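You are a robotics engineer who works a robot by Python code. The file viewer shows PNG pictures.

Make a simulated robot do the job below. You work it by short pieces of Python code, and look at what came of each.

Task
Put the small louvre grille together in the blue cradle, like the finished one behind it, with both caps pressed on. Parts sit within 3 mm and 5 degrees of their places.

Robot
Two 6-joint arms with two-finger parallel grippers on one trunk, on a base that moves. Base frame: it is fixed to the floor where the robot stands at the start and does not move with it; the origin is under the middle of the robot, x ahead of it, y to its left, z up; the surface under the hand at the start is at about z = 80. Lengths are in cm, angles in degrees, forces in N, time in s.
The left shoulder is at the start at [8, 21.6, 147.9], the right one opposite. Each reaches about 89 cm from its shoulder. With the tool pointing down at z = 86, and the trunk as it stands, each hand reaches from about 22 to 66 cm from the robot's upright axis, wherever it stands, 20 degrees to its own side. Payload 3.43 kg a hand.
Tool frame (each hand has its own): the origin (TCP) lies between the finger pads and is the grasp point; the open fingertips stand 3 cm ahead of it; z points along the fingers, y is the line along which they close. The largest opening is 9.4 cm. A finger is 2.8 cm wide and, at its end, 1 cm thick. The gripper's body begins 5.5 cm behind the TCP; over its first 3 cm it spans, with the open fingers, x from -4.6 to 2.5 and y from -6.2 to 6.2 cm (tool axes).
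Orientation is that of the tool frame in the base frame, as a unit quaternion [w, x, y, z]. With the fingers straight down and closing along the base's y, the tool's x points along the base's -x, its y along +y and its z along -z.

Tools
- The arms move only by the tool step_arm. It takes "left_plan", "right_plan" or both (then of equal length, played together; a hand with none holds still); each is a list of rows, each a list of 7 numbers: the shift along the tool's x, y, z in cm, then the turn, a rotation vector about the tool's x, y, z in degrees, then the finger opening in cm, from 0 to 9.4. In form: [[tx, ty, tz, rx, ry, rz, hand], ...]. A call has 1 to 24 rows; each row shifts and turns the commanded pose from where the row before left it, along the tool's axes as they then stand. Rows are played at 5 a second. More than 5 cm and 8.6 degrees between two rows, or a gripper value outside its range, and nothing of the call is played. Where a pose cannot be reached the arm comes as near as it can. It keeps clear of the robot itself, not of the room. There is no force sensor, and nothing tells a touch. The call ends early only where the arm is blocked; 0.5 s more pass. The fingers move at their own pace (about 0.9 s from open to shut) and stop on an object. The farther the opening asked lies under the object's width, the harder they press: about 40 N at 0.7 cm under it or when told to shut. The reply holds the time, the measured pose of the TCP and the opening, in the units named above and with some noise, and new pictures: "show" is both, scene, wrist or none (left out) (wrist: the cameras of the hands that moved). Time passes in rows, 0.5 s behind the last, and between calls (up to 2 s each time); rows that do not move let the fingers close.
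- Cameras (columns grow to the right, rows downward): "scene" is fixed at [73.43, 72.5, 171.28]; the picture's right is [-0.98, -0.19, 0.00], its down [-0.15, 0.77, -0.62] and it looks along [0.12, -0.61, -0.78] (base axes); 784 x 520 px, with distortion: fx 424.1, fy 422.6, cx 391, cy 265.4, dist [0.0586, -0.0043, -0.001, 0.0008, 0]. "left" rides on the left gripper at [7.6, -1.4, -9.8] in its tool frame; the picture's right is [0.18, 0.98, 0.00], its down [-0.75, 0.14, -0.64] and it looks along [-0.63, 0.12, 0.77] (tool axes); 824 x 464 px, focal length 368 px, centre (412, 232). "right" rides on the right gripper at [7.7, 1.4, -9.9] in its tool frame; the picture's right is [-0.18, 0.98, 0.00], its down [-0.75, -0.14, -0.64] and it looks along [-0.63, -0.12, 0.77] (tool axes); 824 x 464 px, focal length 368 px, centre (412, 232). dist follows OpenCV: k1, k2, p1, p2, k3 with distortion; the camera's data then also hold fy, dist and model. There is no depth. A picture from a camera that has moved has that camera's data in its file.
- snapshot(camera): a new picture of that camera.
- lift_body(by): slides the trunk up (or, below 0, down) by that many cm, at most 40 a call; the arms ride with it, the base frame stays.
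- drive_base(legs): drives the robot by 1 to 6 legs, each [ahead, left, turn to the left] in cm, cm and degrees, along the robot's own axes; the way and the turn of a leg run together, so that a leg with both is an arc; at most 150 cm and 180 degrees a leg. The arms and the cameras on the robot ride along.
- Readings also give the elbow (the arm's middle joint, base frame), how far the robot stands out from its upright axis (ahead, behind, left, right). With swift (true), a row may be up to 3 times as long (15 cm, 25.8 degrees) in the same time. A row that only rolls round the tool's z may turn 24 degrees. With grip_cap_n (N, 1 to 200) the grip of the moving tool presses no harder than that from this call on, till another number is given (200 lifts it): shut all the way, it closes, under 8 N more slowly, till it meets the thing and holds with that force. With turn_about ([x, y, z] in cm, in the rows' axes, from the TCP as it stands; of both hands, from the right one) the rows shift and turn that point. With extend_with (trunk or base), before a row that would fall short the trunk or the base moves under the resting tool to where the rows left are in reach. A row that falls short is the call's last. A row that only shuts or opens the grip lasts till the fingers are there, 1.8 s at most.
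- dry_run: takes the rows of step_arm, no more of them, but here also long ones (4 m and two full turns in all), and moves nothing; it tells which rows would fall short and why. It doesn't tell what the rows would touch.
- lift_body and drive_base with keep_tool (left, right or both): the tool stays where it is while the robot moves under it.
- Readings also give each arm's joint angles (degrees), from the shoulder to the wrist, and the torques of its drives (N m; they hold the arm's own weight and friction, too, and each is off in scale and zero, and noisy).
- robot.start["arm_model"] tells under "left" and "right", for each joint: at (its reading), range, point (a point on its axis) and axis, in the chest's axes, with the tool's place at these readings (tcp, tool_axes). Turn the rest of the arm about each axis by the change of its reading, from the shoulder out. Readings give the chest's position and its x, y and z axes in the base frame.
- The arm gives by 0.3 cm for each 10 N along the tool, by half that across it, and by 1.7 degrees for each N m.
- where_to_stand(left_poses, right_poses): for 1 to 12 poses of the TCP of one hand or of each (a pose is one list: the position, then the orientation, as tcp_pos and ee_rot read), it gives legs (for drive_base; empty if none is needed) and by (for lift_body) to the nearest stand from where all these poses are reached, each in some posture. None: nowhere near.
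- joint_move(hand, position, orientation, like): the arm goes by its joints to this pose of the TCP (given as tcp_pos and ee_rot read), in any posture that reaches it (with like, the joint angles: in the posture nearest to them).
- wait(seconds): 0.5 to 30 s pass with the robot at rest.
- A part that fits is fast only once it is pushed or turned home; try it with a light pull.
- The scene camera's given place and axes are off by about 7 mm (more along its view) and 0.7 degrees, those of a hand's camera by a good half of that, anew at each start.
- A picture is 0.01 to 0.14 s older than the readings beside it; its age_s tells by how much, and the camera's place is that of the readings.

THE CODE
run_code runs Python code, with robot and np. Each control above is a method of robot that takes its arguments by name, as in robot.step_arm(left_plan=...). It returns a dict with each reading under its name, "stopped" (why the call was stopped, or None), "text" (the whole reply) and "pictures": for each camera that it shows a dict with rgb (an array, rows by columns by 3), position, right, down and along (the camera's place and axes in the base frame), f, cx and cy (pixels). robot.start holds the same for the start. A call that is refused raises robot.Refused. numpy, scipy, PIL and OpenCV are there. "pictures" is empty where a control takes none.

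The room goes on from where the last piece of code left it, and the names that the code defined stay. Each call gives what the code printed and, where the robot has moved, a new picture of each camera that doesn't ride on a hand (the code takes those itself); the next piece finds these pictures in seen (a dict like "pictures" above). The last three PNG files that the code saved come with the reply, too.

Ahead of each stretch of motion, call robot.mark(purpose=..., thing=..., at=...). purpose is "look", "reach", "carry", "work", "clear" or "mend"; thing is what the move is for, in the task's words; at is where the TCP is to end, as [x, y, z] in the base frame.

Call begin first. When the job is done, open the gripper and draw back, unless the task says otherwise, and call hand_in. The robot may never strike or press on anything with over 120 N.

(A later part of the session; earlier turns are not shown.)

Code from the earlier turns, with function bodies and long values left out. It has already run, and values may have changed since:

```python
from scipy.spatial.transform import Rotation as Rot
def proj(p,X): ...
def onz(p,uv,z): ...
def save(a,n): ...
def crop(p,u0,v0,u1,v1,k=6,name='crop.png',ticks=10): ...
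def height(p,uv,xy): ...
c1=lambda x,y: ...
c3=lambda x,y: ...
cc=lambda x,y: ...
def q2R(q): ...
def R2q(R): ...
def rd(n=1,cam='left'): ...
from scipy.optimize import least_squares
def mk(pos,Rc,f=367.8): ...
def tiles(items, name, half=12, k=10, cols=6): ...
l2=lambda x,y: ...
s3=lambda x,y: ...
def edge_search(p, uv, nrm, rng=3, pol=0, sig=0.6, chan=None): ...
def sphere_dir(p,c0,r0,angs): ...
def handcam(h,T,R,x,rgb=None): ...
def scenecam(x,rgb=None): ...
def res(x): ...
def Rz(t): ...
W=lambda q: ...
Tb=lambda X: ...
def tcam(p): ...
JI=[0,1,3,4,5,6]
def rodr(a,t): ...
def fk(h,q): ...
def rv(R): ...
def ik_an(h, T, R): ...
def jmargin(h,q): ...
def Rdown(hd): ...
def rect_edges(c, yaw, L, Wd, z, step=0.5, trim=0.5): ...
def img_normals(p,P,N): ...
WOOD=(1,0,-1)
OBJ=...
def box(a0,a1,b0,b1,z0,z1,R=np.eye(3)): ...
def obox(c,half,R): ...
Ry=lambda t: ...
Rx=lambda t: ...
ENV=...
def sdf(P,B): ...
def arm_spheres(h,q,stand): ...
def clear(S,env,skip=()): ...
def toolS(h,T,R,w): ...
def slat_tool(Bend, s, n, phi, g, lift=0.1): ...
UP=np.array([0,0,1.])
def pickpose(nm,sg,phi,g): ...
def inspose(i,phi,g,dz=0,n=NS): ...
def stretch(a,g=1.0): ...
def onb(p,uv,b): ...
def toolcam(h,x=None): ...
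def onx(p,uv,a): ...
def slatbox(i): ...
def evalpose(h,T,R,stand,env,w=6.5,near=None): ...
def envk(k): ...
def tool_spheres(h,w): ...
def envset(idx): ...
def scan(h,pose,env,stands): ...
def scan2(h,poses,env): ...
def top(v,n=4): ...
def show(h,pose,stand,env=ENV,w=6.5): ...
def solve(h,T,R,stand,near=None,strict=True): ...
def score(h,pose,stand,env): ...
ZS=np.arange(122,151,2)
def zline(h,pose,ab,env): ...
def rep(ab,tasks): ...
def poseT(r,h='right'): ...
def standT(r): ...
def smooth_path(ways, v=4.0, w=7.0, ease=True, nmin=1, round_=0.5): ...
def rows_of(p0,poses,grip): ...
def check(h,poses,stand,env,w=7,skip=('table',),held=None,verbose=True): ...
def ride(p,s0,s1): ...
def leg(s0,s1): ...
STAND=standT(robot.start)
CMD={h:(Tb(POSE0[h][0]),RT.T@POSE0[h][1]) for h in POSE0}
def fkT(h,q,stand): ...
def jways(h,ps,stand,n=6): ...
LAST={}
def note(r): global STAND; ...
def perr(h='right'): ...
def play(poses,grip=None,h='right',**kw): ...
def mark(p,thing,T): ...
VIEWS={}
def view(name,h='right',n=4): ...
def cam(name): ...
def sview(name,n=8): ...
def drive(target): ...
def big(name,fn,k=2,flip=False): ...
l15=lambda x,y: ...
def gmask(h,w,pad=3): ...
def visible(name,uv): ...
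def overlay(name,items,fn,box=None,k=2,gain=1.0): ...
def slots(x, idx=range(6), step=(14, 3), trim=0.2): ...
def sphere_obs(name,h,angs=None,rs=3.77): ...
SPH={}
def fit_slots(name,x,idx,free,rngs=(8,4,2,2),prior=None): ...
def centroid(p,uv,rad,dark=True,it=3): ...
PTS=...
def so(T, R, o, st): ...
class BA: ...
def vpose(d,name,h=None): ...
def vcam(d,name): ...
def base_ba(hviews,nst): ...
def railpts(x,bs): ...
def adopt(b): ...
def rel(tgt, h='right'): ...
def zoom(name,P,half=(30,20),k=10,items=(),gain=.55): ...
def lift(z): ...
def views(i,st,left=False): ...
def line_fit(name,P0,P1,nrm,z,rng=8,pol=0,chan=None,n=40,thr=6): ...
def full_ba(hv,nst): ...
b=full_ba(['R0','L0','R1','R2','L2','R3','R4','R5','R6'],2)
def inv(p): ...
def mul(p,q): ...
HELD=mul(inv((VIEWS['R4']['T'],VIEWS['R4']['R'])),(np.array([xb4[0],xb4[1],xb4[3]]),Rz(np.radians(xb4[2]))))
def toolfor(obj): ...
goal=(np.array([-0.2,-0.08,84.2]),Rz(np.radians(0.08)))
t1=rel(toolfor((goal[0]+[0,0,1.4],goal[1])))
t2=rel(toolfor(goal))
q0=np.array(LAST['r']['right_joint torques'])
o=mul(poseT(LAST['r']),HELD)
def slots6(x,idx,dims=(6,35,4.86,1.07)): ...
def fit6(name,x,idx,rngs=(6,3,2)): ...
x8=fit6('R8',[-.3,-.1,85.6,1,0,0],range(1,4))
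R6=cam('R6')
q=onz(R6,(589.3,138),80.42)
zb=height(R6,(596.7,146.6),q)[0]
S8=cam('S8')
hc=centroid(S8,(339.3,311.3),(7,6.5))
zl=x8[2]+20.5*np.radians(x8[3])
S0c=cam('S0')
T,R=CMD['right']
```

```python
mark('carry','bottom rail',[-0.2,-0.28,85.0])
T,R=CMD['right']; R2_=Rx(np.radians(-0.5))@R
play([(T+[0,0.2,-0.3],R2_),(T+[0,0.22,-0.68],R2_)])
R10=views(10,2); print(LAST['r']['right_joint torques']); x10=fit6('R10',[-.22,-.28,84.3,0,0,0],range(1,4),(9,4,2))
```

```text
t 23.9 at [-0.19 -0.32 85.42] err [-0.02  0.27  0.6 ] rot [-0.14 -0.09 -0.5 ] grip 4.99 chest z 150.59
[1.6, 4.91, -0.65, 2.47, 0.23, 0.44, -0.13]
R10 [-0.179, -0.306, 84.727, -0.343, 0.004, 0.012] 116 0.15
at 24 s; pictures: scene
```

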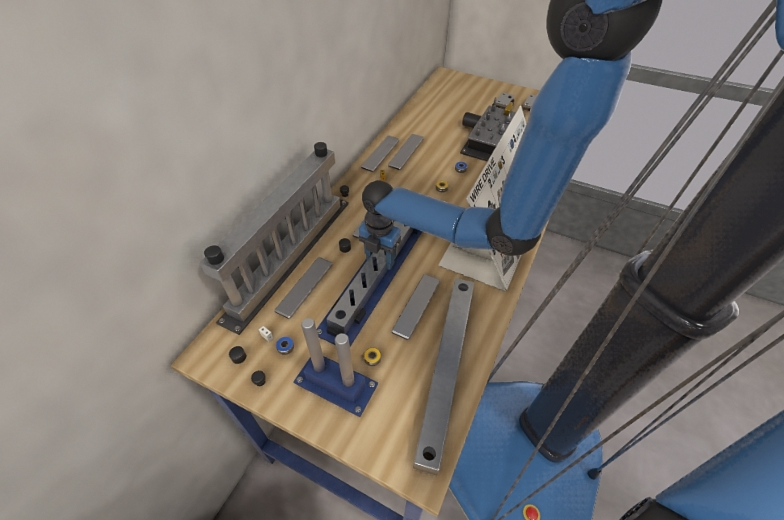

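```python
for nm,rb in (('R7',(-5,-1)),('R9',(-5,-1)),('R10',(-5,-1))):
    Qf,_=line_fit(nm,(-5.05,-5),(-5.05,2),(-1,0),80.4,pol=1,chan=WOOD); Qb,_=line_fit(nm,(4.6,-5),(4.6,-1),(1,0),80.4,pol=1,chan=WOOD,thr=15)
    print(nm,cam(nm)['position'],len(Qf),np.median(Qf[:,0]),len(Qb),np.median(Qb[:,0]) if len(Qb) else None)
big('R10','a.png',1.5); save(np.hstack([zoom('S10',[0,19,82],(30,30),12,gain=.6),zoom('S9',[0,19,82],(30,30),12,gain=.6)]),'b.png')
```

```text
R7 [-1.59 -6.9  96.11] 29 -5.031159232087412 40 4.609769118317814
R9 [-1.48 -7.33 94.61] 28 -5.050448837863549 40 4.52290860956475
R10 [-1.44 -7.27 94.48] 28 -5.046372366033375 40 4.625612857768078
at 24 s; pictures: a.png, b.png
```

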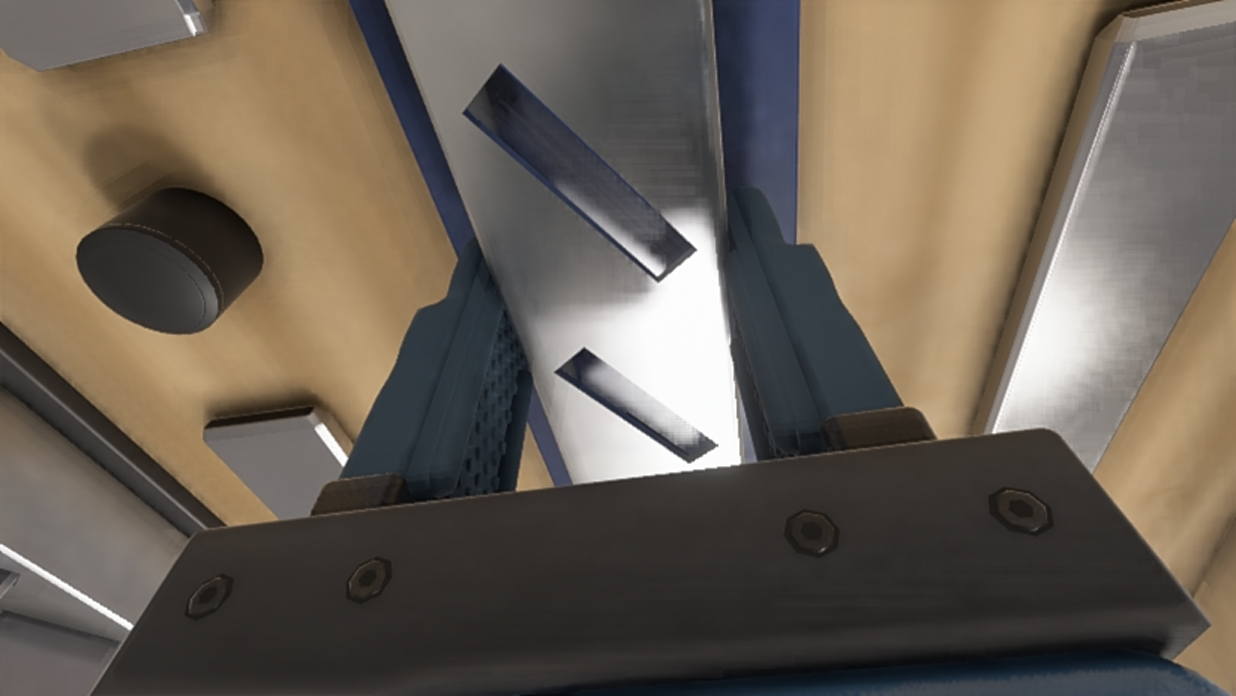

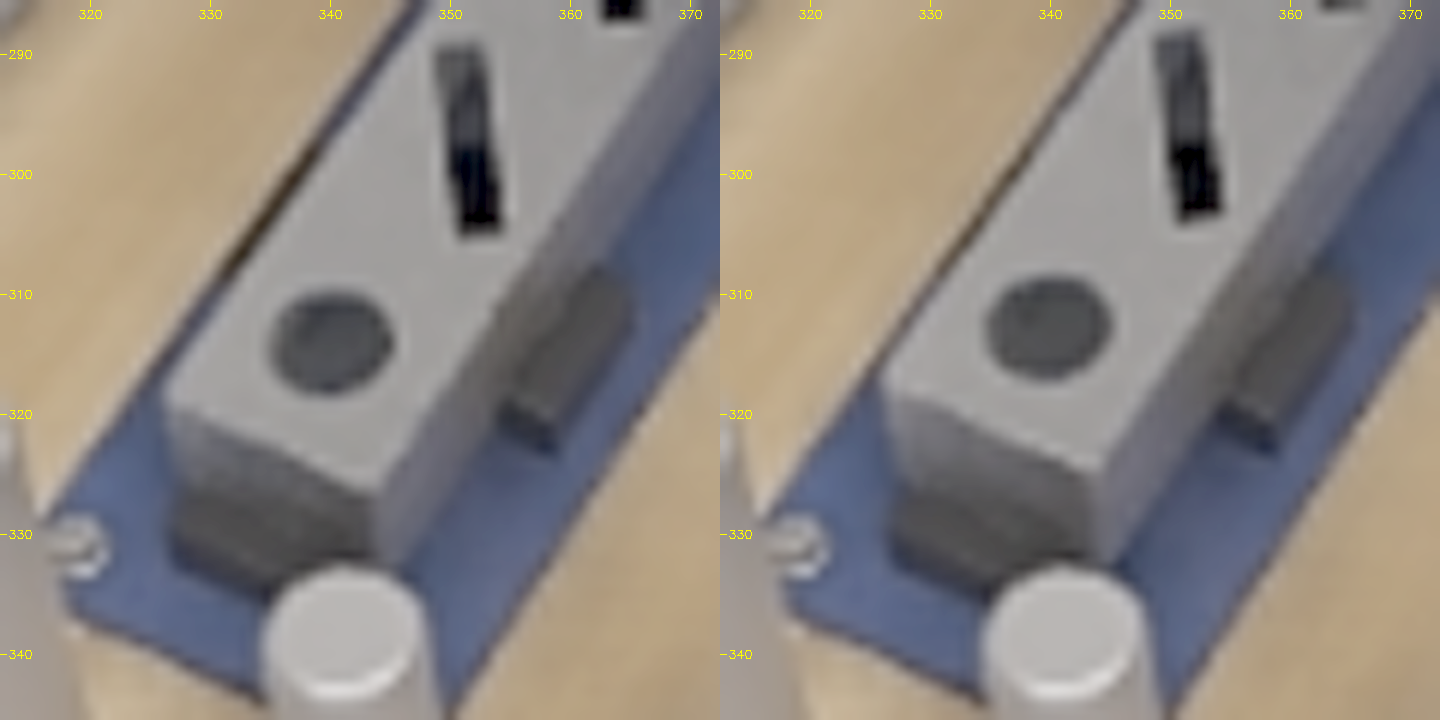

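```python
print(b.p['wds1'],b.p['signbR'],b.p['signb'],b.p['ss1'],b.p['tabc'])
A=np.hstack([zoom('S0',[6.8,-33,82],(16,16),22,gain=1),zoom('R6',[-29,41,82],(40,40),8.8 and 8,gain=1)[:640].repeat(1,0)]) if False else None
a1=zoom('S0',[6.8,-33,82],(20,20),16,gain=1); a2=zoom('R6',[-29,41,82],(40,40),8,gain=1); a3=zoom('L0',[-25.5,-4,82],(40,40),8,gain=1)
save(np.hstack([a1,a2,a3]),'a.png')
```

```text
[ -2.13 -58.78  80.67] [-14.24 -49.61  79.43] [-14.12  -7.75  80.21] [-14.12  30.83  80.69] [-36.55  46.9   79.68]
at 24 s; pictures: a.png
```

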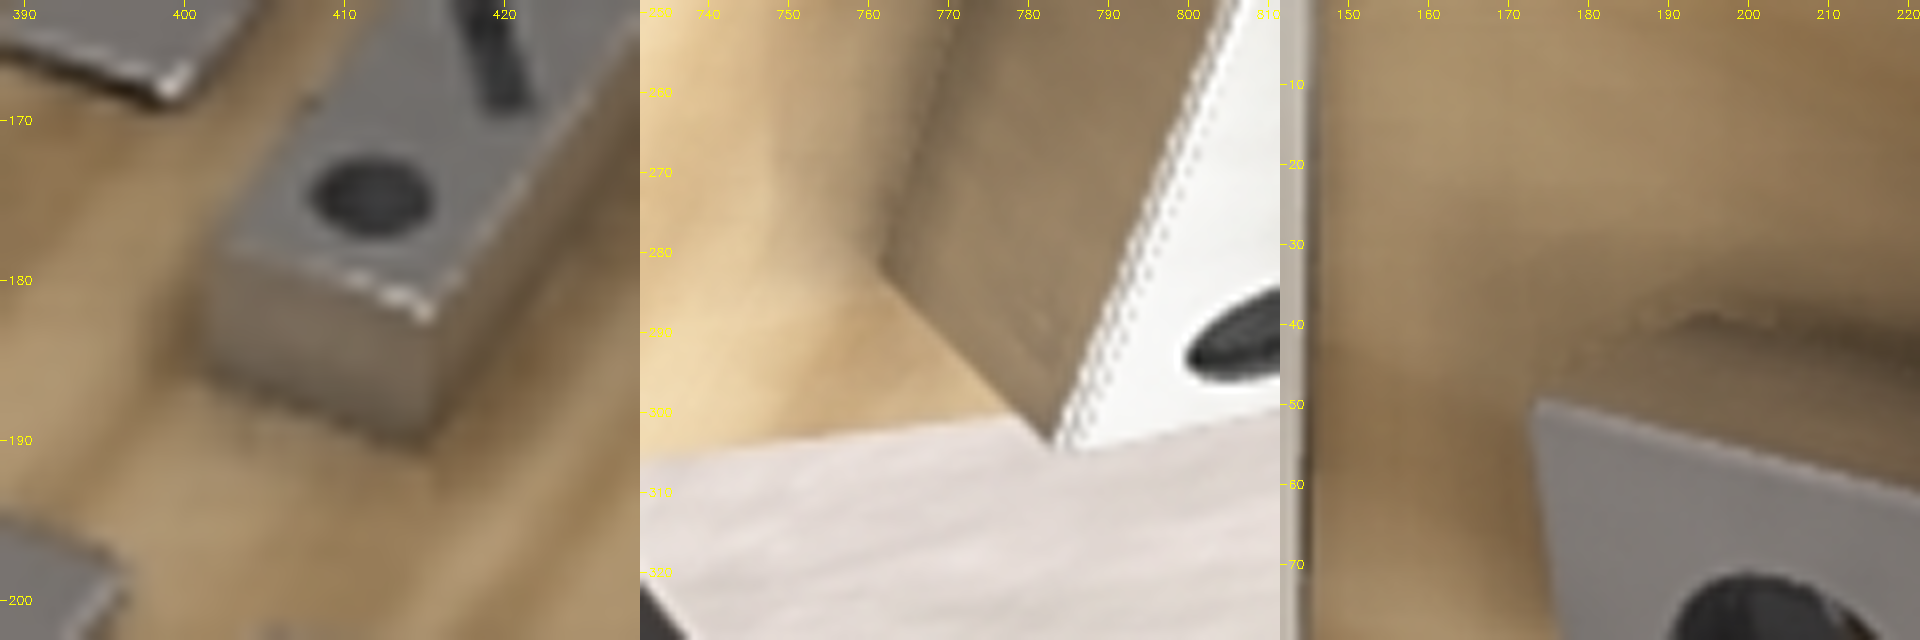

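```python
S0c=cam('S0'); R6=cam('R6')
q=onz(S0c,(415.2,190.3),79.95); print('bottom rail on bench',height(S0c,(415.2,182.2),q))
q=onz(R6,(761,281.5),79.95); print('top rail on bench',q,height(R6,(783.5,304.6),q))
q=onz(cam('L0'),(193.5,38.5),79.95); print('top rail L0',q,height(cam('L0'),(173,49.5),q))
S10=cam('S10'); print('hole now',[onz(S10,centroid(S10,(340.2,314),(7,6.5)),z) for z in (84.3,84.75)])
S9=cam('S9'); print('hole S9',onz(S9,centroid(S9,(340,312.8),(7,6.5)),85.1))
print('T10',VIEWS['R10']['T'],'T4',VIEWS['R4']['T'])
for n in ('R4','R10'):
    r=VIEWS[n]['r']; T,R=fkT('right',np.array(r['right_joint angles'])[JI],standT(r)); print(n,T,r['right_joint angles'],standT(r))
```

```text
bottom rail on bench (np.float64(83.26844383782601), np.float64(0.17221075368475944))
top rail on bench [-29.43  41.9   79.95] (np.float64(83.80811183067715), np.float64(0.007940304137589557))
top rail L0 [-25.2   -3.96  79.95] (np.float64(83.68574976075536), np.float64(0.006888582052229029))
hole now [array([ 0.02, 20.14, 84.3 ]), array([-0.16, 20.37, 84.75])]
hole S9 [-0.08 20.27 85.1 ]
T10 [-0.19 -0.32 85.42] T4 [  6.57 -55.71  84.54]
R4 [  6.49 -55.64  84.48] [52.5, 5.4, 0.0, 78.3, 0.2, -83.7, -82.4] (np.float64(-54.088551756088144), np.float64(-57.07680288656794), np.float64(60.238263764955036), np.float64(147.84))
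R10 [-0.38 -0.2  85.24] [66.4, -4.1, 0.0, 85.4, -0.9, -81.2, -98.5] (np.float64(-54.463447486897316), np.float64(9.512858872529621), np.float64(57.92840684990077), np.float64(150.59))
at 24 s; pictures: none, as the robot has not moved
```

```python
mark('work','bottom rail',[-0.2,-0.3,85.0])
T,R=CMD['right']
play([(T+[0,0,-0.3],R),(T+[0,0,-0.55],R)])
R11=views(11,2); print(LAST['r']['right_joint torques']); x11=fit6('R11',[-.2,-.3,84.6,0,0,0],range(1,4),(6,4,2))
Qf,_=line_fit('R11',(-5.05,-5),(-5.05,2),(-1,0),80.4,pol=1,chan=WOOD); Qb,_=line_fit('R11',(4.6,-5),(4.6,-1),(1,0),80.4,pol=1,chan=WOOD,thr=15); print(np.median(Qf[:,0]),np.median(Qb[:,0]))
```

```text
t 24.5 at [-0.18 -0.32 85.42] err [-0.01  0.28  1.15] rot [-0.07 -0.   -0.5 ] grip 4.99 chest z 150.54
[1.25, 0.15, -0.53, 0.22, 0.37, 1.81, -0.24]
R11 [-0.171, -0.303, 84.727, -0.301, 0.166, 0.006] 116 0.15
-5.049161568057184 4.6207755453463175
at 25 s; pictures: scene
```

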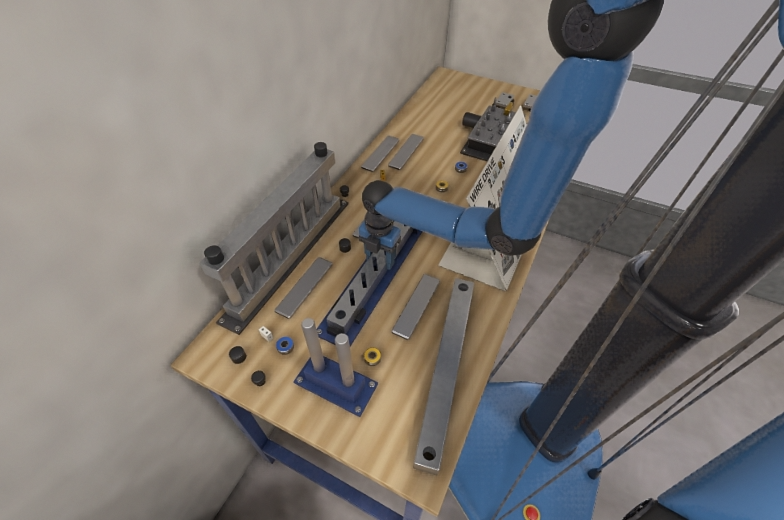

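```python
crop(cam('R11'),690,0,824,110,9,'a.png'); crop(cam('R4'),70,70,240,160,8,'b.png');
```

```text
at 25 s; pictures: a.png, b.png
```

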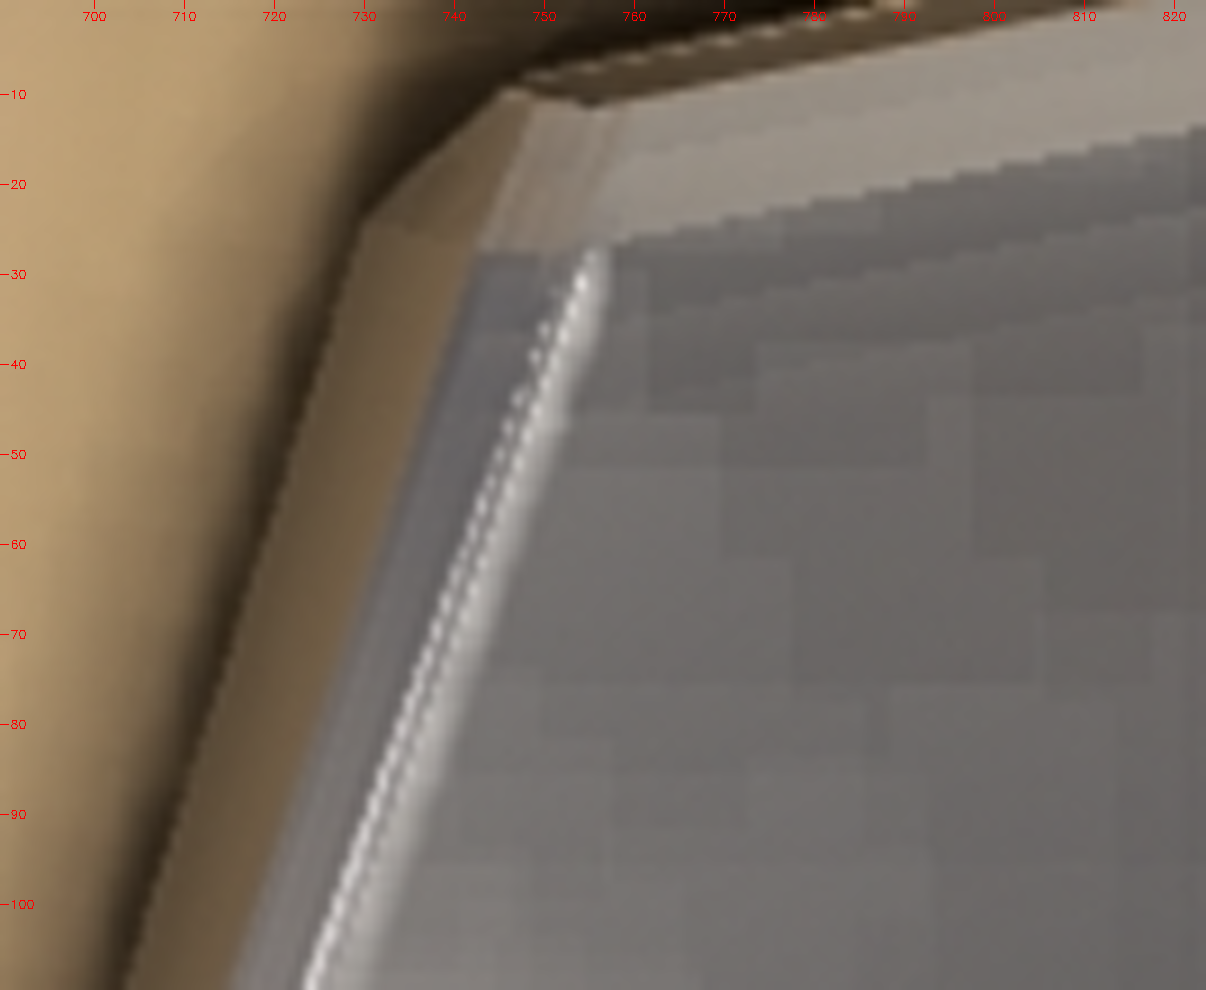

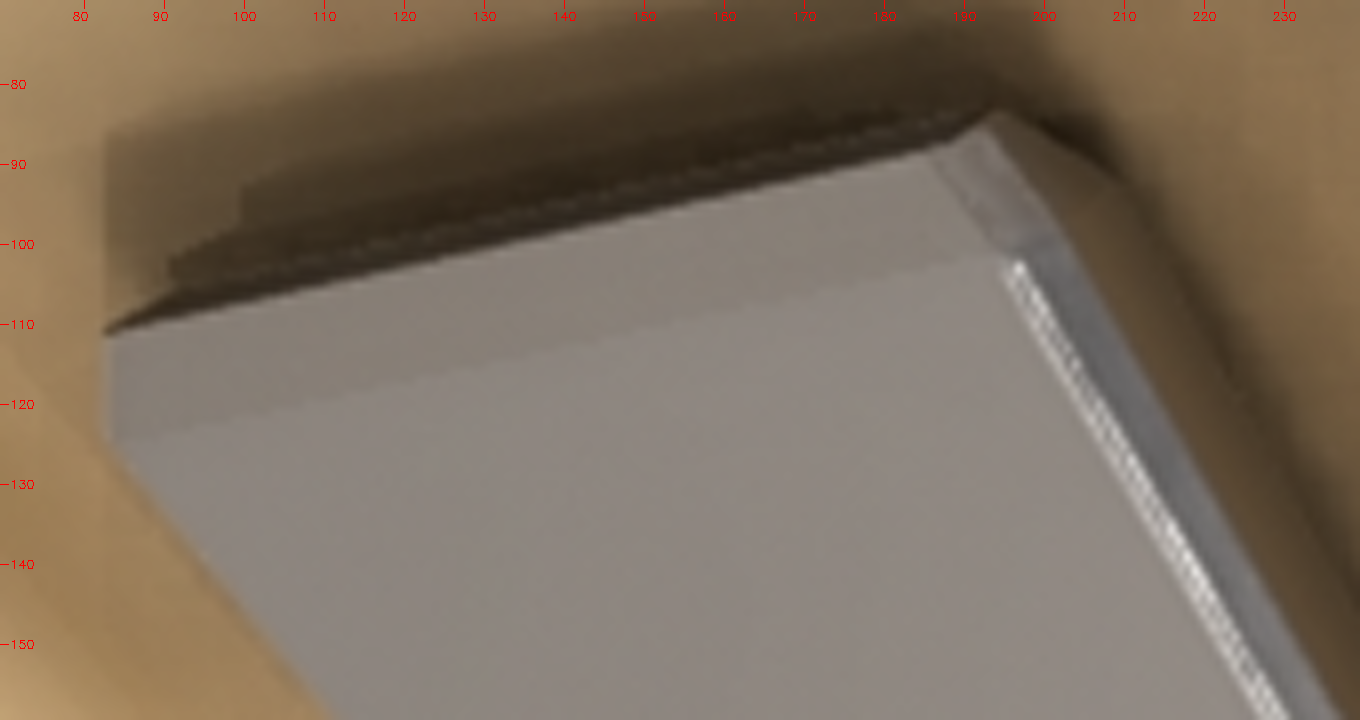

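```python
R11=cam('R11'); R4=cam('R4')
q=onz(R11,(729.7,23.7),80.02); print('bottom',q,[onx(R11,uv,q[0]-d).round(2).tolist() for uv,d in (((742.3,27.5),-.07),((756,27),.13))], 'end',onz(R11,(755,11.3),80.65))
print('S4 crease',onz(R4,(83,124.7),80.75),onz(R4,(196.5,102),80.8),'end',onz(R4,(82.5,111),80.62),onz(R4,(188,87.5),80.62), 'bottom',onz(R4,(210,92),80.02))
ST=cam('S0')
for n,c in list(OBJ.items()):
    x=np.array([c[0],c[1],0,20,4.7])
    for it in range(4):
        def pts(x):
            P,N,I=rect_edges(x[:2],x[2],x[3],x[4],80.65,step=(30,8),trim=.8)
            P[(I==1)|(I==2),2]=80.15
            return P,N,I
        P,N,I=pts(x); uv,nn=img_normals(ST,P,N); off,st=edge_search(ST,uv,nn,2.5,pol=1,chan=WOOD); E=uv+off[:,None]*nn
        ok=st>6
        if n=='S6': ok&=(P[:,1]<-66)&((I==1)|(I==3))
        s=least_squares(lambda x:np.r_[((proj(ST,pts(x)[0])-E)*nn).sum(1)[ok],(x[3]-19.9)*(5 if n=='S6' else .01),(x[4]-4.7)*(5 if n=='S6' else .01)],x,loss='soft_l1',f_scale=.3); x=s.x
    print(n,x); OBJ[n]=tuple(x[:3])
print('caps',onz(ST,c1(990,675),82.5),onz(ST,c3(185,414),82.5),onz(R11,l15(148,281),82.5))
```

```text
bottom [-11.88  -2.76  80.02] [[-11.81, -2.78, 80.74], [-12.01, -2.81, 81.05]] end [-12.11  -3.19  80.65]
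S4 crease [ 17.96 -59.47  80.75] [ 13.46 -59.47  80.8 ] end [ 17.72 -59.89  80.62] [ 13.58 -59.93  80.62] bottom [ 13.28 -59.5   80.02]
S1 [14.53 14.88 -0.75 20.04  4.71]
S2 [ 10.25 -16.68  -0.27  20.08   4.79]
S3 [ 23.22 -44.9   -0.27  20.16   4.8 ]
S4 [ 15.79 -49.88   0.74  20.12   4.77]
S5 [-14.27   6.92   0.1   20.02   4.83]
S6 [-26.47 -64.65   0.03  19.9    4.7 ]
caps [11.93 -1.71 82.5 ] [16.44 38.61 82.5 ] [11.69 -2.07 82.5 ]
at 25 s; pictures: none, as the robot has not moved
```

```python
ZT=79.95; TS=0.92; WS=4.68
RAIL=np.array([-0.18,-0.30,0.0,84.73])   # a,b,yaw,top as read at this stand
for k in ('model','mcap1','mcap2','stand','p1','p2','wd','motor','knob','brass','cap1','white','yel','blue','red','toprail','sign','prop'):
    c,hf,R=ENV[k]; ENV[k]=(c+[-0.2,0,0.5],hf,R)
ENV['table']=box(-37,29.3,-112,47.7,70,ZT); ENV['brail']=box(-2.7,2.3,-23.4,22.8,ZT,84.75); ENV['wall']=box(29.6,60,-130,90,0,250)
def slotpos(i): return np.array([RAIL[0],RAIL[1],0])+Rz(np.radians(RAIL[2]))@[0,(2.5-i)*6.0,0]
ZB=80.9
def slatbox(i): return obox(slotpos(i)+[0,0,ZB+10],[.46,2.35,10],Rz(np.radians(35)))
def inspose(i,phi,g,dz=0): 
    n=Rz(np.radians(35+RAIL[2]))@[-1.,0,0]; return slat_tool(slotpos(i)+[0,0,ZB+dz]-TS/2*n,-UP,n,phi,g)
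ab=STAND[:3]
TB=[('S1+',pickpose('S1',1,58,9.5),[]),('S1-',pickpose('S1',-1,58,9.5),[]),('S1-52',pickpose('S1',-1,52,8.5),[]),('I0',inspose(0,58,9.5),[0]),('S2-',pickpose('S2',-1,58,9.5),[0]),('I1',inspose(1,58,9.5),[0,1]),('S5-',pickpose('S5',-1,58,9.5),[0,1]),('I2',inspose(2,60,10),[0,1,2])]
print('        ',' '.join(str(z) for z in ZS)); rep(ab,TB)
for nm,pose,e_ in TB: print(nm,[show('right',pose,(*ab,z),envset(e_))[:2] for z in ((132,) if nm.startswith('S1-') else (140,150))])
```

```text
122 124 126 128 130 132 134 136 138 140 142 144 146 148 150
(np.float64(-54.61089393038501), np.float64(9.483540852425401), np.float64(57.94070293378425))
  S1+     .  0.7 1.7 2.8 3.8 3.8 3.8 3.8 3.8 3.8 3.8  .   .   .   .  (2.6, 'model')
  S1-     .   .   .  0.7 2.2 3.3 2.9  .   .   .   .   .   .   .   .  (2.5, 'model')
  S1-52   .   .   .  0.7 2.0 3.4 3.4 3.4  .   .   .   .   .   .   .  (2.5, 'model')
  I0      .   .  0.0 1.2 2.5 3.8 5.2 6.7 8.3 9.2 9.2 9.3 9.3 9.4 9.5 (4.4, 'brail')
  S2-     .  -0.0 1.6 2.4 3.2 4.1 4.7 5.2 5.2 5.2 5.2 5.1 5.1  .   .  (2.0, 'cap1')
  I1      .   .  0.2 1.4 2.6 4.0 5.4 5.5 5.5 5.6 5.6 5.7 5.8 5.9 6.1 (4.4, 'brail')
  S5-     .   .   .   .   .   .   .   .   .   .   .   .  1.2 3.0 3.9 (3.6, 'toprail')
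  I2      .   .   .  0.8 1.4 1.4 1.5 1.6 1.7 1.8 2.0 2.1 2.3 2.6 2.8 (4.9, 'brail')
S1+ [([68.0, 26.0, 42.0, 57.0, -86.0, 66.0], (3.8, 'model')), (None,)]
S1- [([26.0, 39.0, 35.0, -48.0, -107.0, -58.0], (3.3, 'p1'))]
S1-52 [([29.0, 33.0, 49.0, -46.0, -108.0, -64.0], (3.4, 'model'))]
I0 [([52.0, -23.0, 127.0, 15.0, -76.0, -29.0], (9.2, 'sign')), ([52.0, -22.0, 109.0, 17.0, -59.0, -34.0], (9.5, 'sign'))]
S2- [([62.0, 15.0, 59.0, -60.0, -79.0, -78.0], (5.2, 's0')), (None,)]
I1 [([68.0, -22.0, 127.0, 22.0, -82.0, -44.0], (5.6, 'sign')), ([68.0, -22.0, 109.0, 24.0, -65.0, -51.0], (6.1, 'sign'))]
S5- [(None,), ([8.0, -2.0, 60.0, -35.0, -105.0, -35.0], (3.9, 'p2'))]
I2 [([81.0, -18.0, 126.0, 25.0, -91.0, -54.0], (1.8, 'sign')), ([81.0, -19.0, 108.0, 26.0, -74.0, -62.0], (2.8, 'sign'))]
at 25 s; pictures: none, as the robot has not moved
```

```python
OFF=np.array([-0.15,0.15,0])      # this stand's readings minus the scene fit
def pickpose(nm,sg,phi,g,lift=0.1):
    o=OBJ[nm]; s=Rz(np.radians(o[2]))@np.array([0,sg,0.]); return slat_tool(np.array([o[0],o[1],ZT])+OFF+10*s,s,UP,phi,g,lift)
up_=lambda p,dz:(p[0]+[0,0,dz],p[1])
PHI,G=54,8.6; pk=pickpose('S1',-1,PHI,G); Z1=133.5; dz=STAND[3]-Z1
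T,R=CMD['right']; p0=(T+[0,0,1.1],R); pre=up_(pk,4+dz)
path=[p0,p0]+smooth_path([p0]+jways('right',[(T+[0,0,6.0],R),pre],STAND),v=4.5,w=8)
check('right',path[2:],STAND,ENV,6.8)
sp=[(*STAND[:3],z) for z in np.linspace(STAND[3],Z1,8)]
check('right',[ride(pre,STAND,s) for s in sp],sp,ENV,6.8); check('right',[up_(pk,d) for d in (4,2,0)],sp[-1],ENV,6.8); check('left',[ride(CMD['left'],STAND,s) for s in sp],sp,ENV,9.4)
print(robot.dry_run(right_plan=rows_of(CMD['right'],path,6.8))['text'])
```

```text
right 10 rows; arm (5.7, 'sign', 0) tool (0.8, 'brail', 0) held (99, '') joint margin 3.2 max dq 7 q end [  28.   32.   54.  -48. -112.  -67.]
right 8 rows; arm (3.5, 'model', 6) tool (2.5, 'model', 3) held (99, '') joint margin 3.2 max dq 0 q end [  28.   32.   54.  -48. -112.  -67.]
right 3 rows; arm (3.5, 'model', 0) tool (2.5, 'model', 0) held (99, '') joint margin 3.2 max dq 7 q end [  28.   35.   41.  -46. -105.  -60.]
left 8 rows; arm (5.0, 'fence', 0) tool (19.0, 'fence', 0) held (99, '') joint margin 6.0 max dq 0 q end [   1.   34.   75.   -0. -109.   -1.]
every row is in reach
at 25 s; pictures: scene
```

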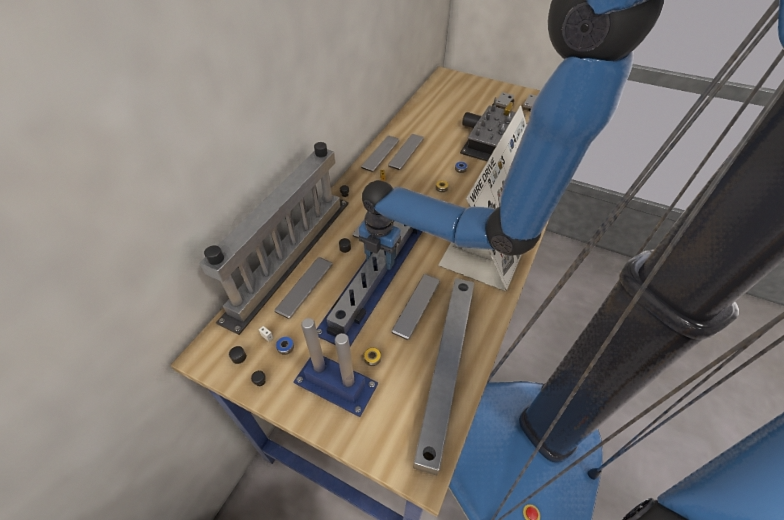

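```python
mark('clear','bottom rail',T+[0,0,6])
play([p0,p0],[5.0,6.8])
mark('reach','slat 1',pk[0])
play(path[2:],6.8); R12=views(12,2)
def slat_outline(c,yaw,z=None):
    return rect_edges(c,yaw,19.9,WS,ZT+TS if z is None else z,step=(40,10),trim=0)[0]
it=[(proj(R12,slat_outline(np.array(OBJ[n][:2])+OFF[:2],OBJ[n][2])),(255,0,0)) for n in ('S1','S2','S5')]+[(proj(R12,slots([*RAIL,6,35,4.86,1.07])[0]),(0,255,0))]
overlay('R12',it,'a.png');
```

```text
t 25.5 at [-0.23 -0.29 85.46] err [-0.05  0.3   0.09] rot [ 0.46  0.32 -0.5 ] grip 6.78 chest z 150.50
t 28.0 at [ 14.56  15.48 104.09] err [0.17 0.24 0.1 ] rot [ 0.47  0.23 -0.34] grip 6.78 chest z 150.58
at 28 s; pictures: scene, a.png
```

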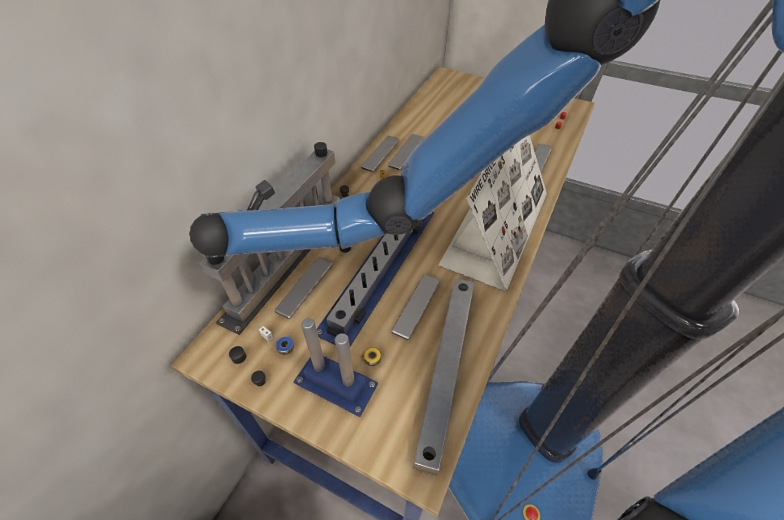

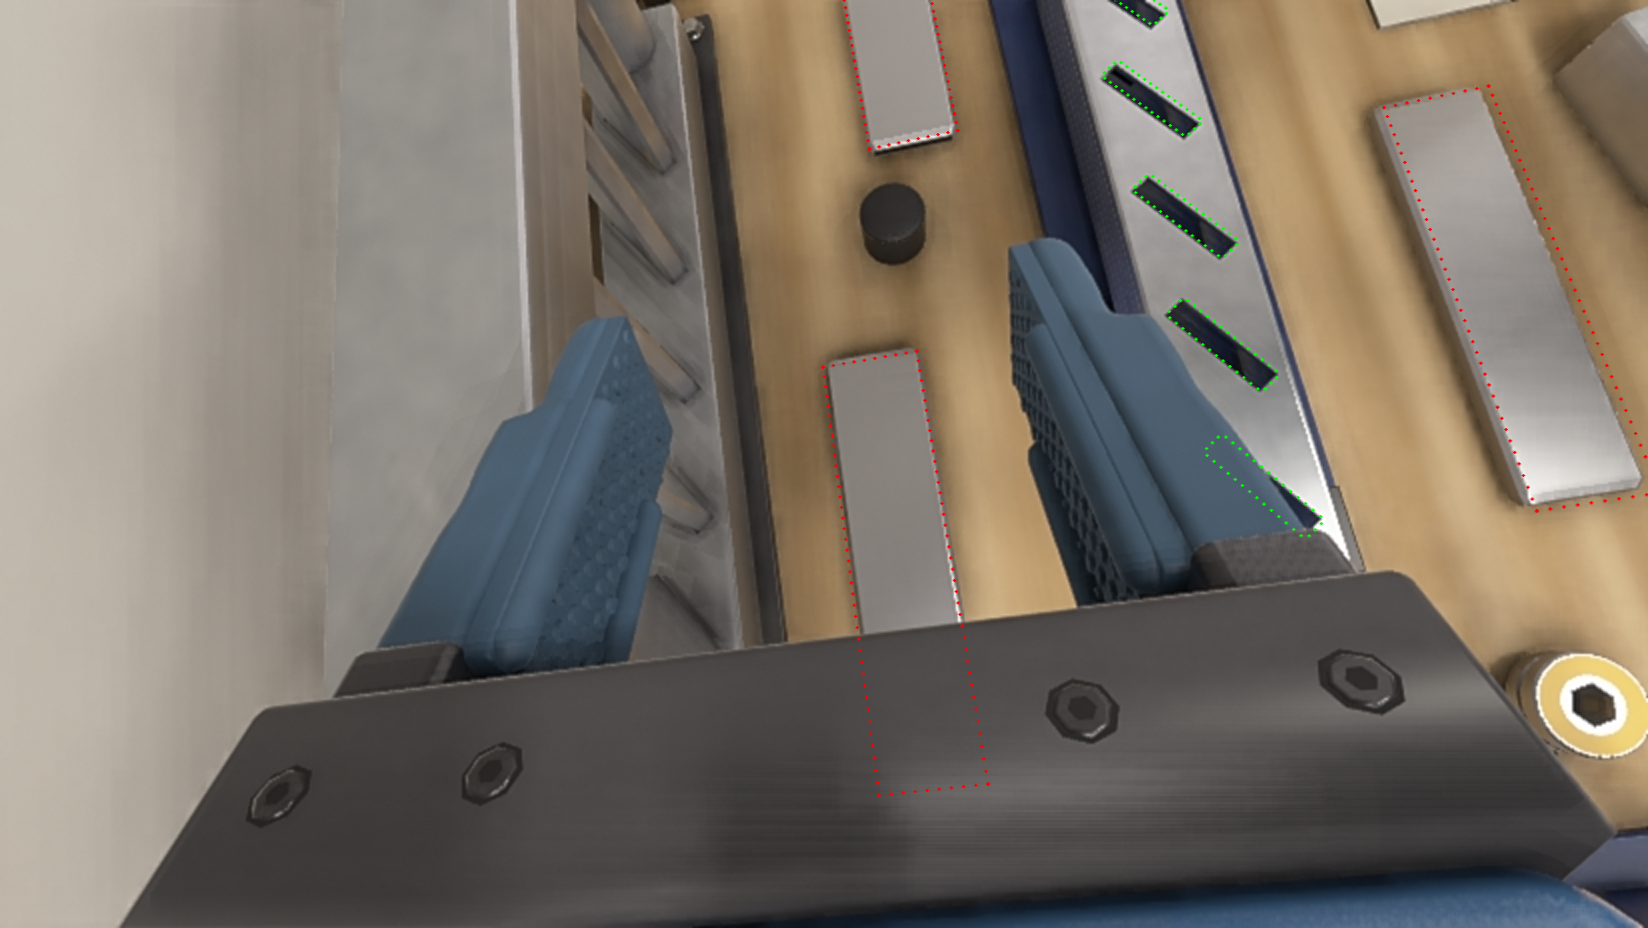

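```python
x12=fit6('R12',[*RAIL[[0,1,3]],0,0,0],range(0,5),(4,2,2))
L=lambda a,z,b0=-14,b1=6: np.linspace([a,b0,z],[a,b1,z],14)
a0=x12[0]+2.5
overlay('R12',[(proj(R12,L(a0,80.45)),(255,0,0)),(proj(R12,L(a0,x12[2]-3.8)),(0,255,0)),(proj(R12,L(a0,x12[2]-.1)),(0,255,255)),(proj(R12,L(4.62,80.45)),(255,255,0))],'a.png',(480,0,610,150),7,.6)
print('model top front edge',[onz(R12,l2(*q),z).round(1) for q,z in (((520,200),101),((520,200),101.5),((338,200),101.2))],'bottom rail top edge',onz(R12,l2(705,300),84.2))
```

```text
R12 [-0.293, -0.487, 84.231, -0.463, -0.459, 0.439] 176 0.17
model top front edge [array([ 21.2,   7.5, 101. ]), array([ 20.9,   7.9, 101.5]), array([ 25.7,   6.6, 101.2])] bottom rail top edge [21.36  1.98 84.2 ]
at 28 s; pictures: a.png
```

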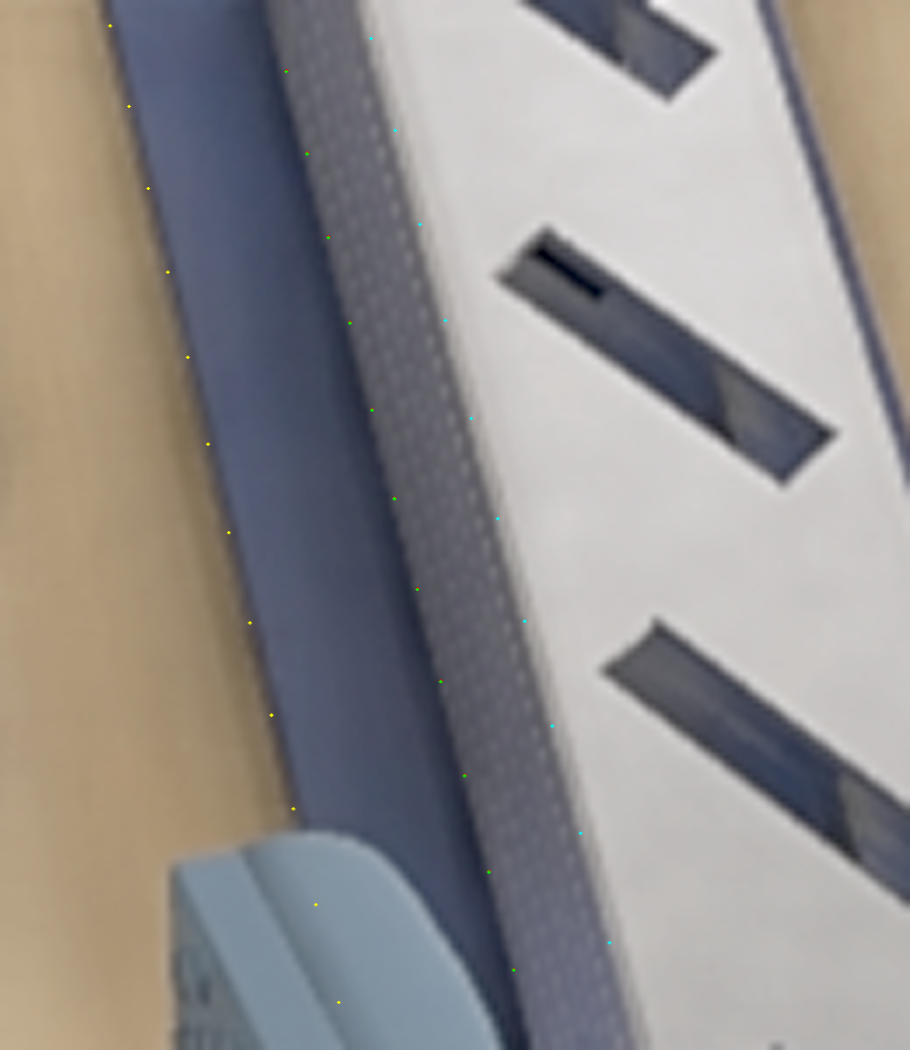

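```python
for n in ('S10','S11','S12'): print(n,centroid(cam(n),(340.2,314),(7,6.5)),centroid(cam(n),(351.5,297),(5,11)))
def slot_obs(name,x,idx,rng=2):
    c=cam(name); P,N=slots6(x,idx); uv,nn=img_normals(c,P,N); off,st=edge_search(c,uv,nn,rng,pol=1); return uv+off[:,None]*nn,nn,visible(name,uv)&(st>5)
RC_OBS=[('R11',slot_obs('R11',x11,range(1,4)),range(1,4)),('R12',slot_obs('R12',x12,range(5)),range(5))]
PTS['yel']['R12']=np.array(l2(1594,706))
def cradle_ba(hv,nst):
    b=full_ba(hv,nst); b.add('rc',[0,-.3,0,84.6])
    for n,(E,nn,ok),idx in RC_OBS:
        b.f.append(('rc'+n,lambda d,n=n,E=E,nn=nn,ok=ok,idx=idx:((proj(vcam(d,n),slots(np.r_[d['rc'],d['br'][4:]],idx,step=(24,5),trim=.15)[0])-E)*nn).sum(1)[ok]/1.0))
    hS=centroid(cam('S12'),(340.2,314),(7,6.5))
    b.f.append(('rcS',lambda d:(proj(vcam(d,'S12'),railpts(d['rc'],[d['hs'][0]/2]))-hS)/.3))
    return b
SPH['S12','right']=sphere_obs('S12','right',np.arange(-240,-100,8.))[1]; SPH['S7','right']=sphere_obs('S7','right',np.arange(-200,-40,8.))[1]
b=cradle_ba(['R0','L0','R1','R2','L2','R3','R4','R5','R6','R11','R12'],2); b.solve()
for n in ('scene','right','st1','st2','zt','br','rc','hs','blk1','vR4','vR11','vR12'): print(n,b.p[n].round(3).tolist(),b.sd[n].round(2).tolist())
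```

```text
S10 [340.13 314.11] [351.7  297.41]
S11 [340.15 314.12] [351.68 297.4 ]
S12 [340.13 314.11] [351.7  297.38]
cost 43.6 n 1040 []
scene [0.002, -0.579, -0.43, -0.233, 0.368, 1.011] [0.18, 0.16, 0.21, 0.08, 0.1, 0.09]
right [-0.613, -0.187, 0.969, 0.144, -0.204, -0.417] [0.03, 0.03, 0.03, 0.1, 0.11, 0.1]
st1 [0.096, -0.023, 0.04] [0.12, 0.18, 0.14]
st2 [-0.02, 0.147, -0.102] [0.13, 0.27, 0.24]
zt [80.08] [0.15]
br [6.696, -55.674, 0.048, 83.902, 5.966, 34.966, 4.834, 1.067] [0.12, 0.13, 0.17, 0.06, 0.02, 0.1, 0.02, 0.01]
rc [-0.215, -0.278, 0.072, 84.686] [0.13, 0.12, 0.26, 0.08]
hs [40.917] [0.13]
blk1 [-4.162, 15.05, 80.707] [0.14, 0.14, 0.14]
vR4 [0.02, 0.004, 0.035, 0.026, 0.013, -0.01] [0.05, 0.05, 0.05, 0.11, 0.11, 0.09]
vR11 [-0.005, 0.001, -0.071, 0.026, -0.007, 0.019] [0.06, 0.07, 0.07, 0.11, 0.12, 0.1]
vR12 [-0.0, 0.002, 0.074, -0.05, 0.048, -0.016] [0.06, 0.07, 0.08, 0.11, 0.11, 0.1]
at 28 s; pictures: none, as the robot has not moved
```

```python
adopt(b); DIMS=(5.966,35,4.835,1.067)
ENV['model']=box(21.2,26.6,-16.2,31,ZT,101.4); ENV['mcap1']=box(22.3,25.7,26.4,30,100,104); ENV['mcap2']=box(22.3,25.7,-15.3,-11.7,100,104)
lift(Z1); R13=views(13,2)
it=[(proj(R13,slat_outline(np.array(OBJ[n][:2])+OFF[:2],OBJ[n][2])),(255,0,0)) for n in ('S1','S2')]+[(proj(R13,slots([*RAIL,*DIMS])[0]),(0,255,0))]
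overlay('R13',it,'a.png');
```

```text
t 30.6 chest z 133.46 at [14.53 15.29 87.07] err [0.14 0.05 0.16] rot [ 0.54  0.31 -0.38] grip 6.78
at 31 s; pictures: scene, a.png
```

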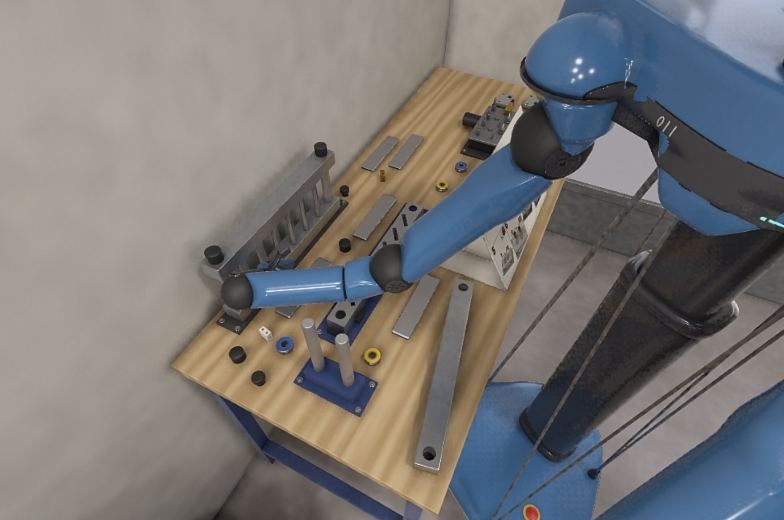

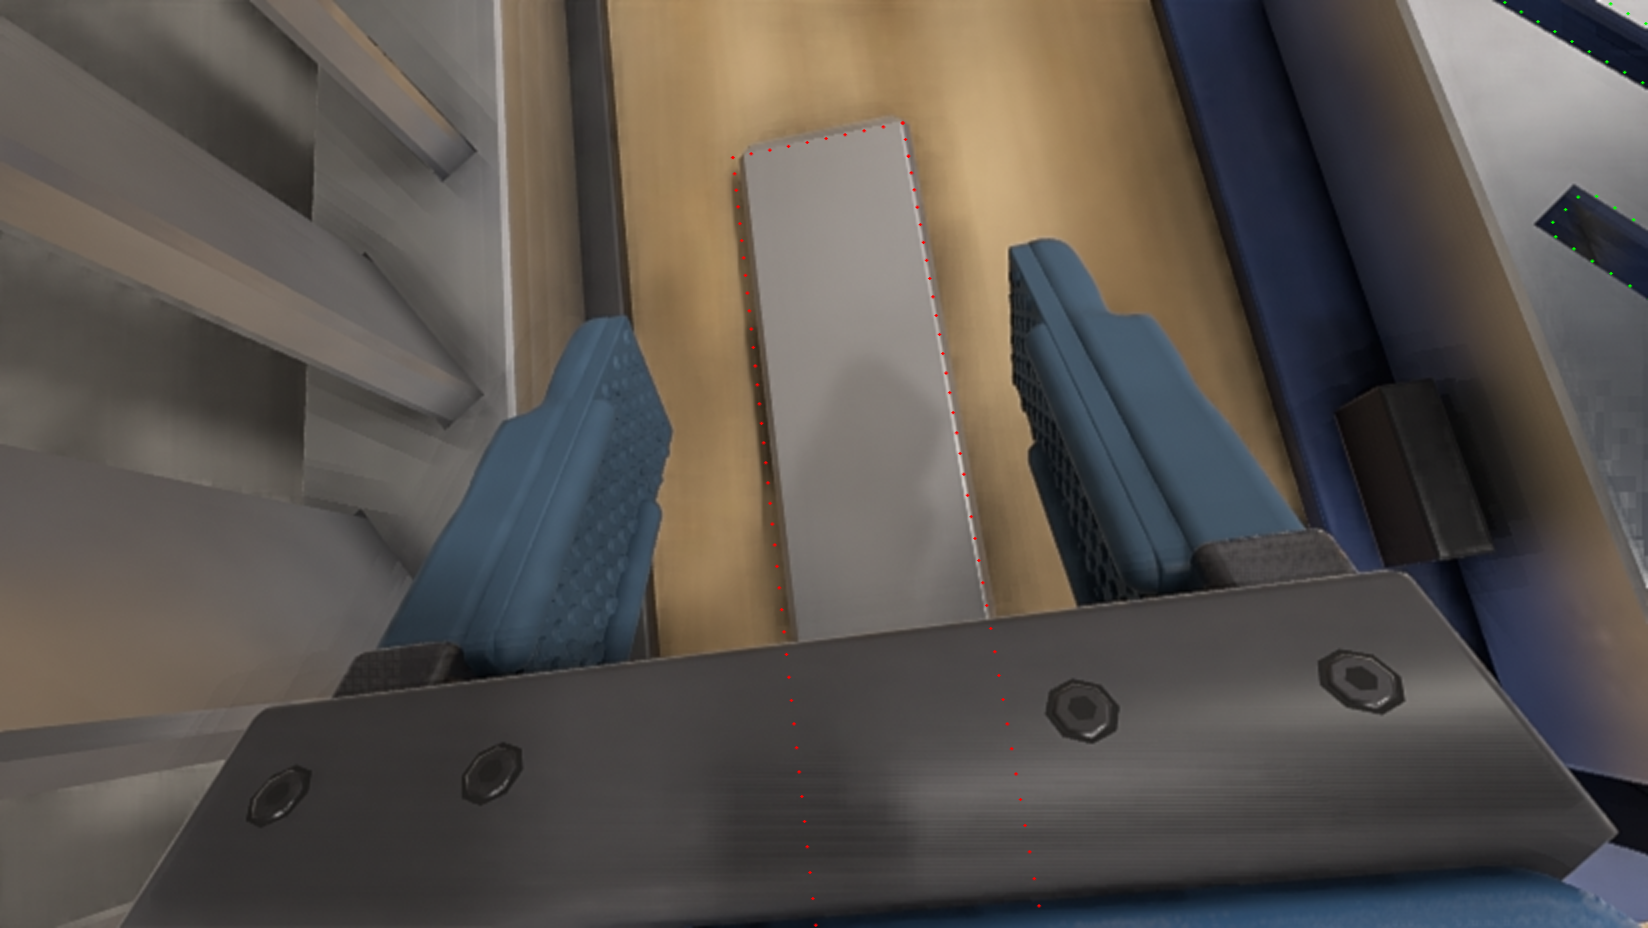

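```python
def slat_model(x,Wd):
    # x: position of the B end's middle (at the level of the upper shoulder) and rotation vector in deg; local y runs from B end toward T
    ys=np.linspace(1.0,15,57); xs=np.linspace(-1.8,1.8,13)
    P=np.array([(s*Wd/2,y,0) for s in (1,-1) for y in ys]+[(x_,0,-0.05) for x_ in xs]); N=np.array([(s,0,0) for s in (1,-1) for y in ys]+[(0,-1,0)]*len(xs),float)
    return P,N
def edges3(c,P,N,Tn):
    uv=proj(c,P); t=proj(c,P+0.05*Tn)-uv; t/=np.linalg.norm(t,axis=1)[:,None]
    n=np.stack([-t[:,1],t[:,0]],1); o=proj(c,P+0.05*N)-uv; n*=np.sign((n*o).sum(1))[:,None]; return uv,n
def woodness(rgb):
    f=rgb.astype(float); return np.repeat((200*(f[...,0]-f[...,2])/(f.sum(-1)/3+12))[...,None],3,-1)
def slat_obs(name,pose,Wd,rng,mode='wood'):
    c=dict(cam(name)); P,N=slat_model(None,Wd); P=P@pose[1].T+pose[0]; Tn=np.cross([0,0,1.],N)@pose[1].T; N=N@pose[1].T
    uv,nn=edges3(c,P,N,Tn)
    if mode=='wood': c['rgb']=woodness(c['rgb']); off,st=edge_search(c,uv,nn,rng,pol=1)
    else: off,st=edge_search(c,uv,nn,rng,pol=0)
    return uv+off[:,None]*nn,nn,visible(name,uv)&(st>4)
def flatpose(x,sg): return np.array([x[0],x[1],x[3]]),Rz(np.radians(x[2]+(180 if sg>0 else 0)))
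def fit_flat(names,x,sg,free,rngs=(9,4,3)):
    x=np.array(x,float); free=list(free)   # a, b of the B end, yaw, z of the shoulder, width
    def full(y): z=x.copy(); z[free]=y; return z
    for rng in rngs:
        ob=[slat_obs(n,flatpose(x,sg),x[4],rng) for n in names]
        def res(y):
            z=full(y); T,R=flatpose(z,sg); P=slat_model(None,z[4])[0]@R.T+T
            return np.concatenate([((proj(cam(n),P)-E)*nn).sum(1)[ok] for n,(E,nn,ok) in zip(names,ob)])
        s=least_squares(res,x[free],loss='soft_l1',f_scale=.3); x=full(s.x)
    print(names,x.round(3).tolist(),len(s.fun),np.median(np.abs(s.fun)).round(2)); return x,ob
xs1,ob=fit_flat(['R12','R13'],[14.3,5.0,-0.7,80.6,4.6],-1,[0,1,2,3,4])
fit_flat(['R12'],xs1,-1,[0,1,2,4],(3,)); fit_flat(['R13'],xs1,-1,[0,1,2,4],(3,))
T,R=flatpose(xs1,-1); overlay('R13',[(proj(R13,slat_model(None,xs1[4])[0]@R.T+T),(255,0,0)),(ob[1][0][ob[1][2]],(0,255,0))],'a.png',(350,45,500,175),7);
```

```text
['R12', 'R13'] [14.063, 4.84, -0.807, 81.007, 4.609] 222 0.34
['R12'] [14.076, 4.821, -0.8, 81.007, 4.579] 110 0.19
['R13'] [14.044, 4.843, -0.859, 81.007, 4.596] 110 0.62
at 31 s; pictures: a.png
```

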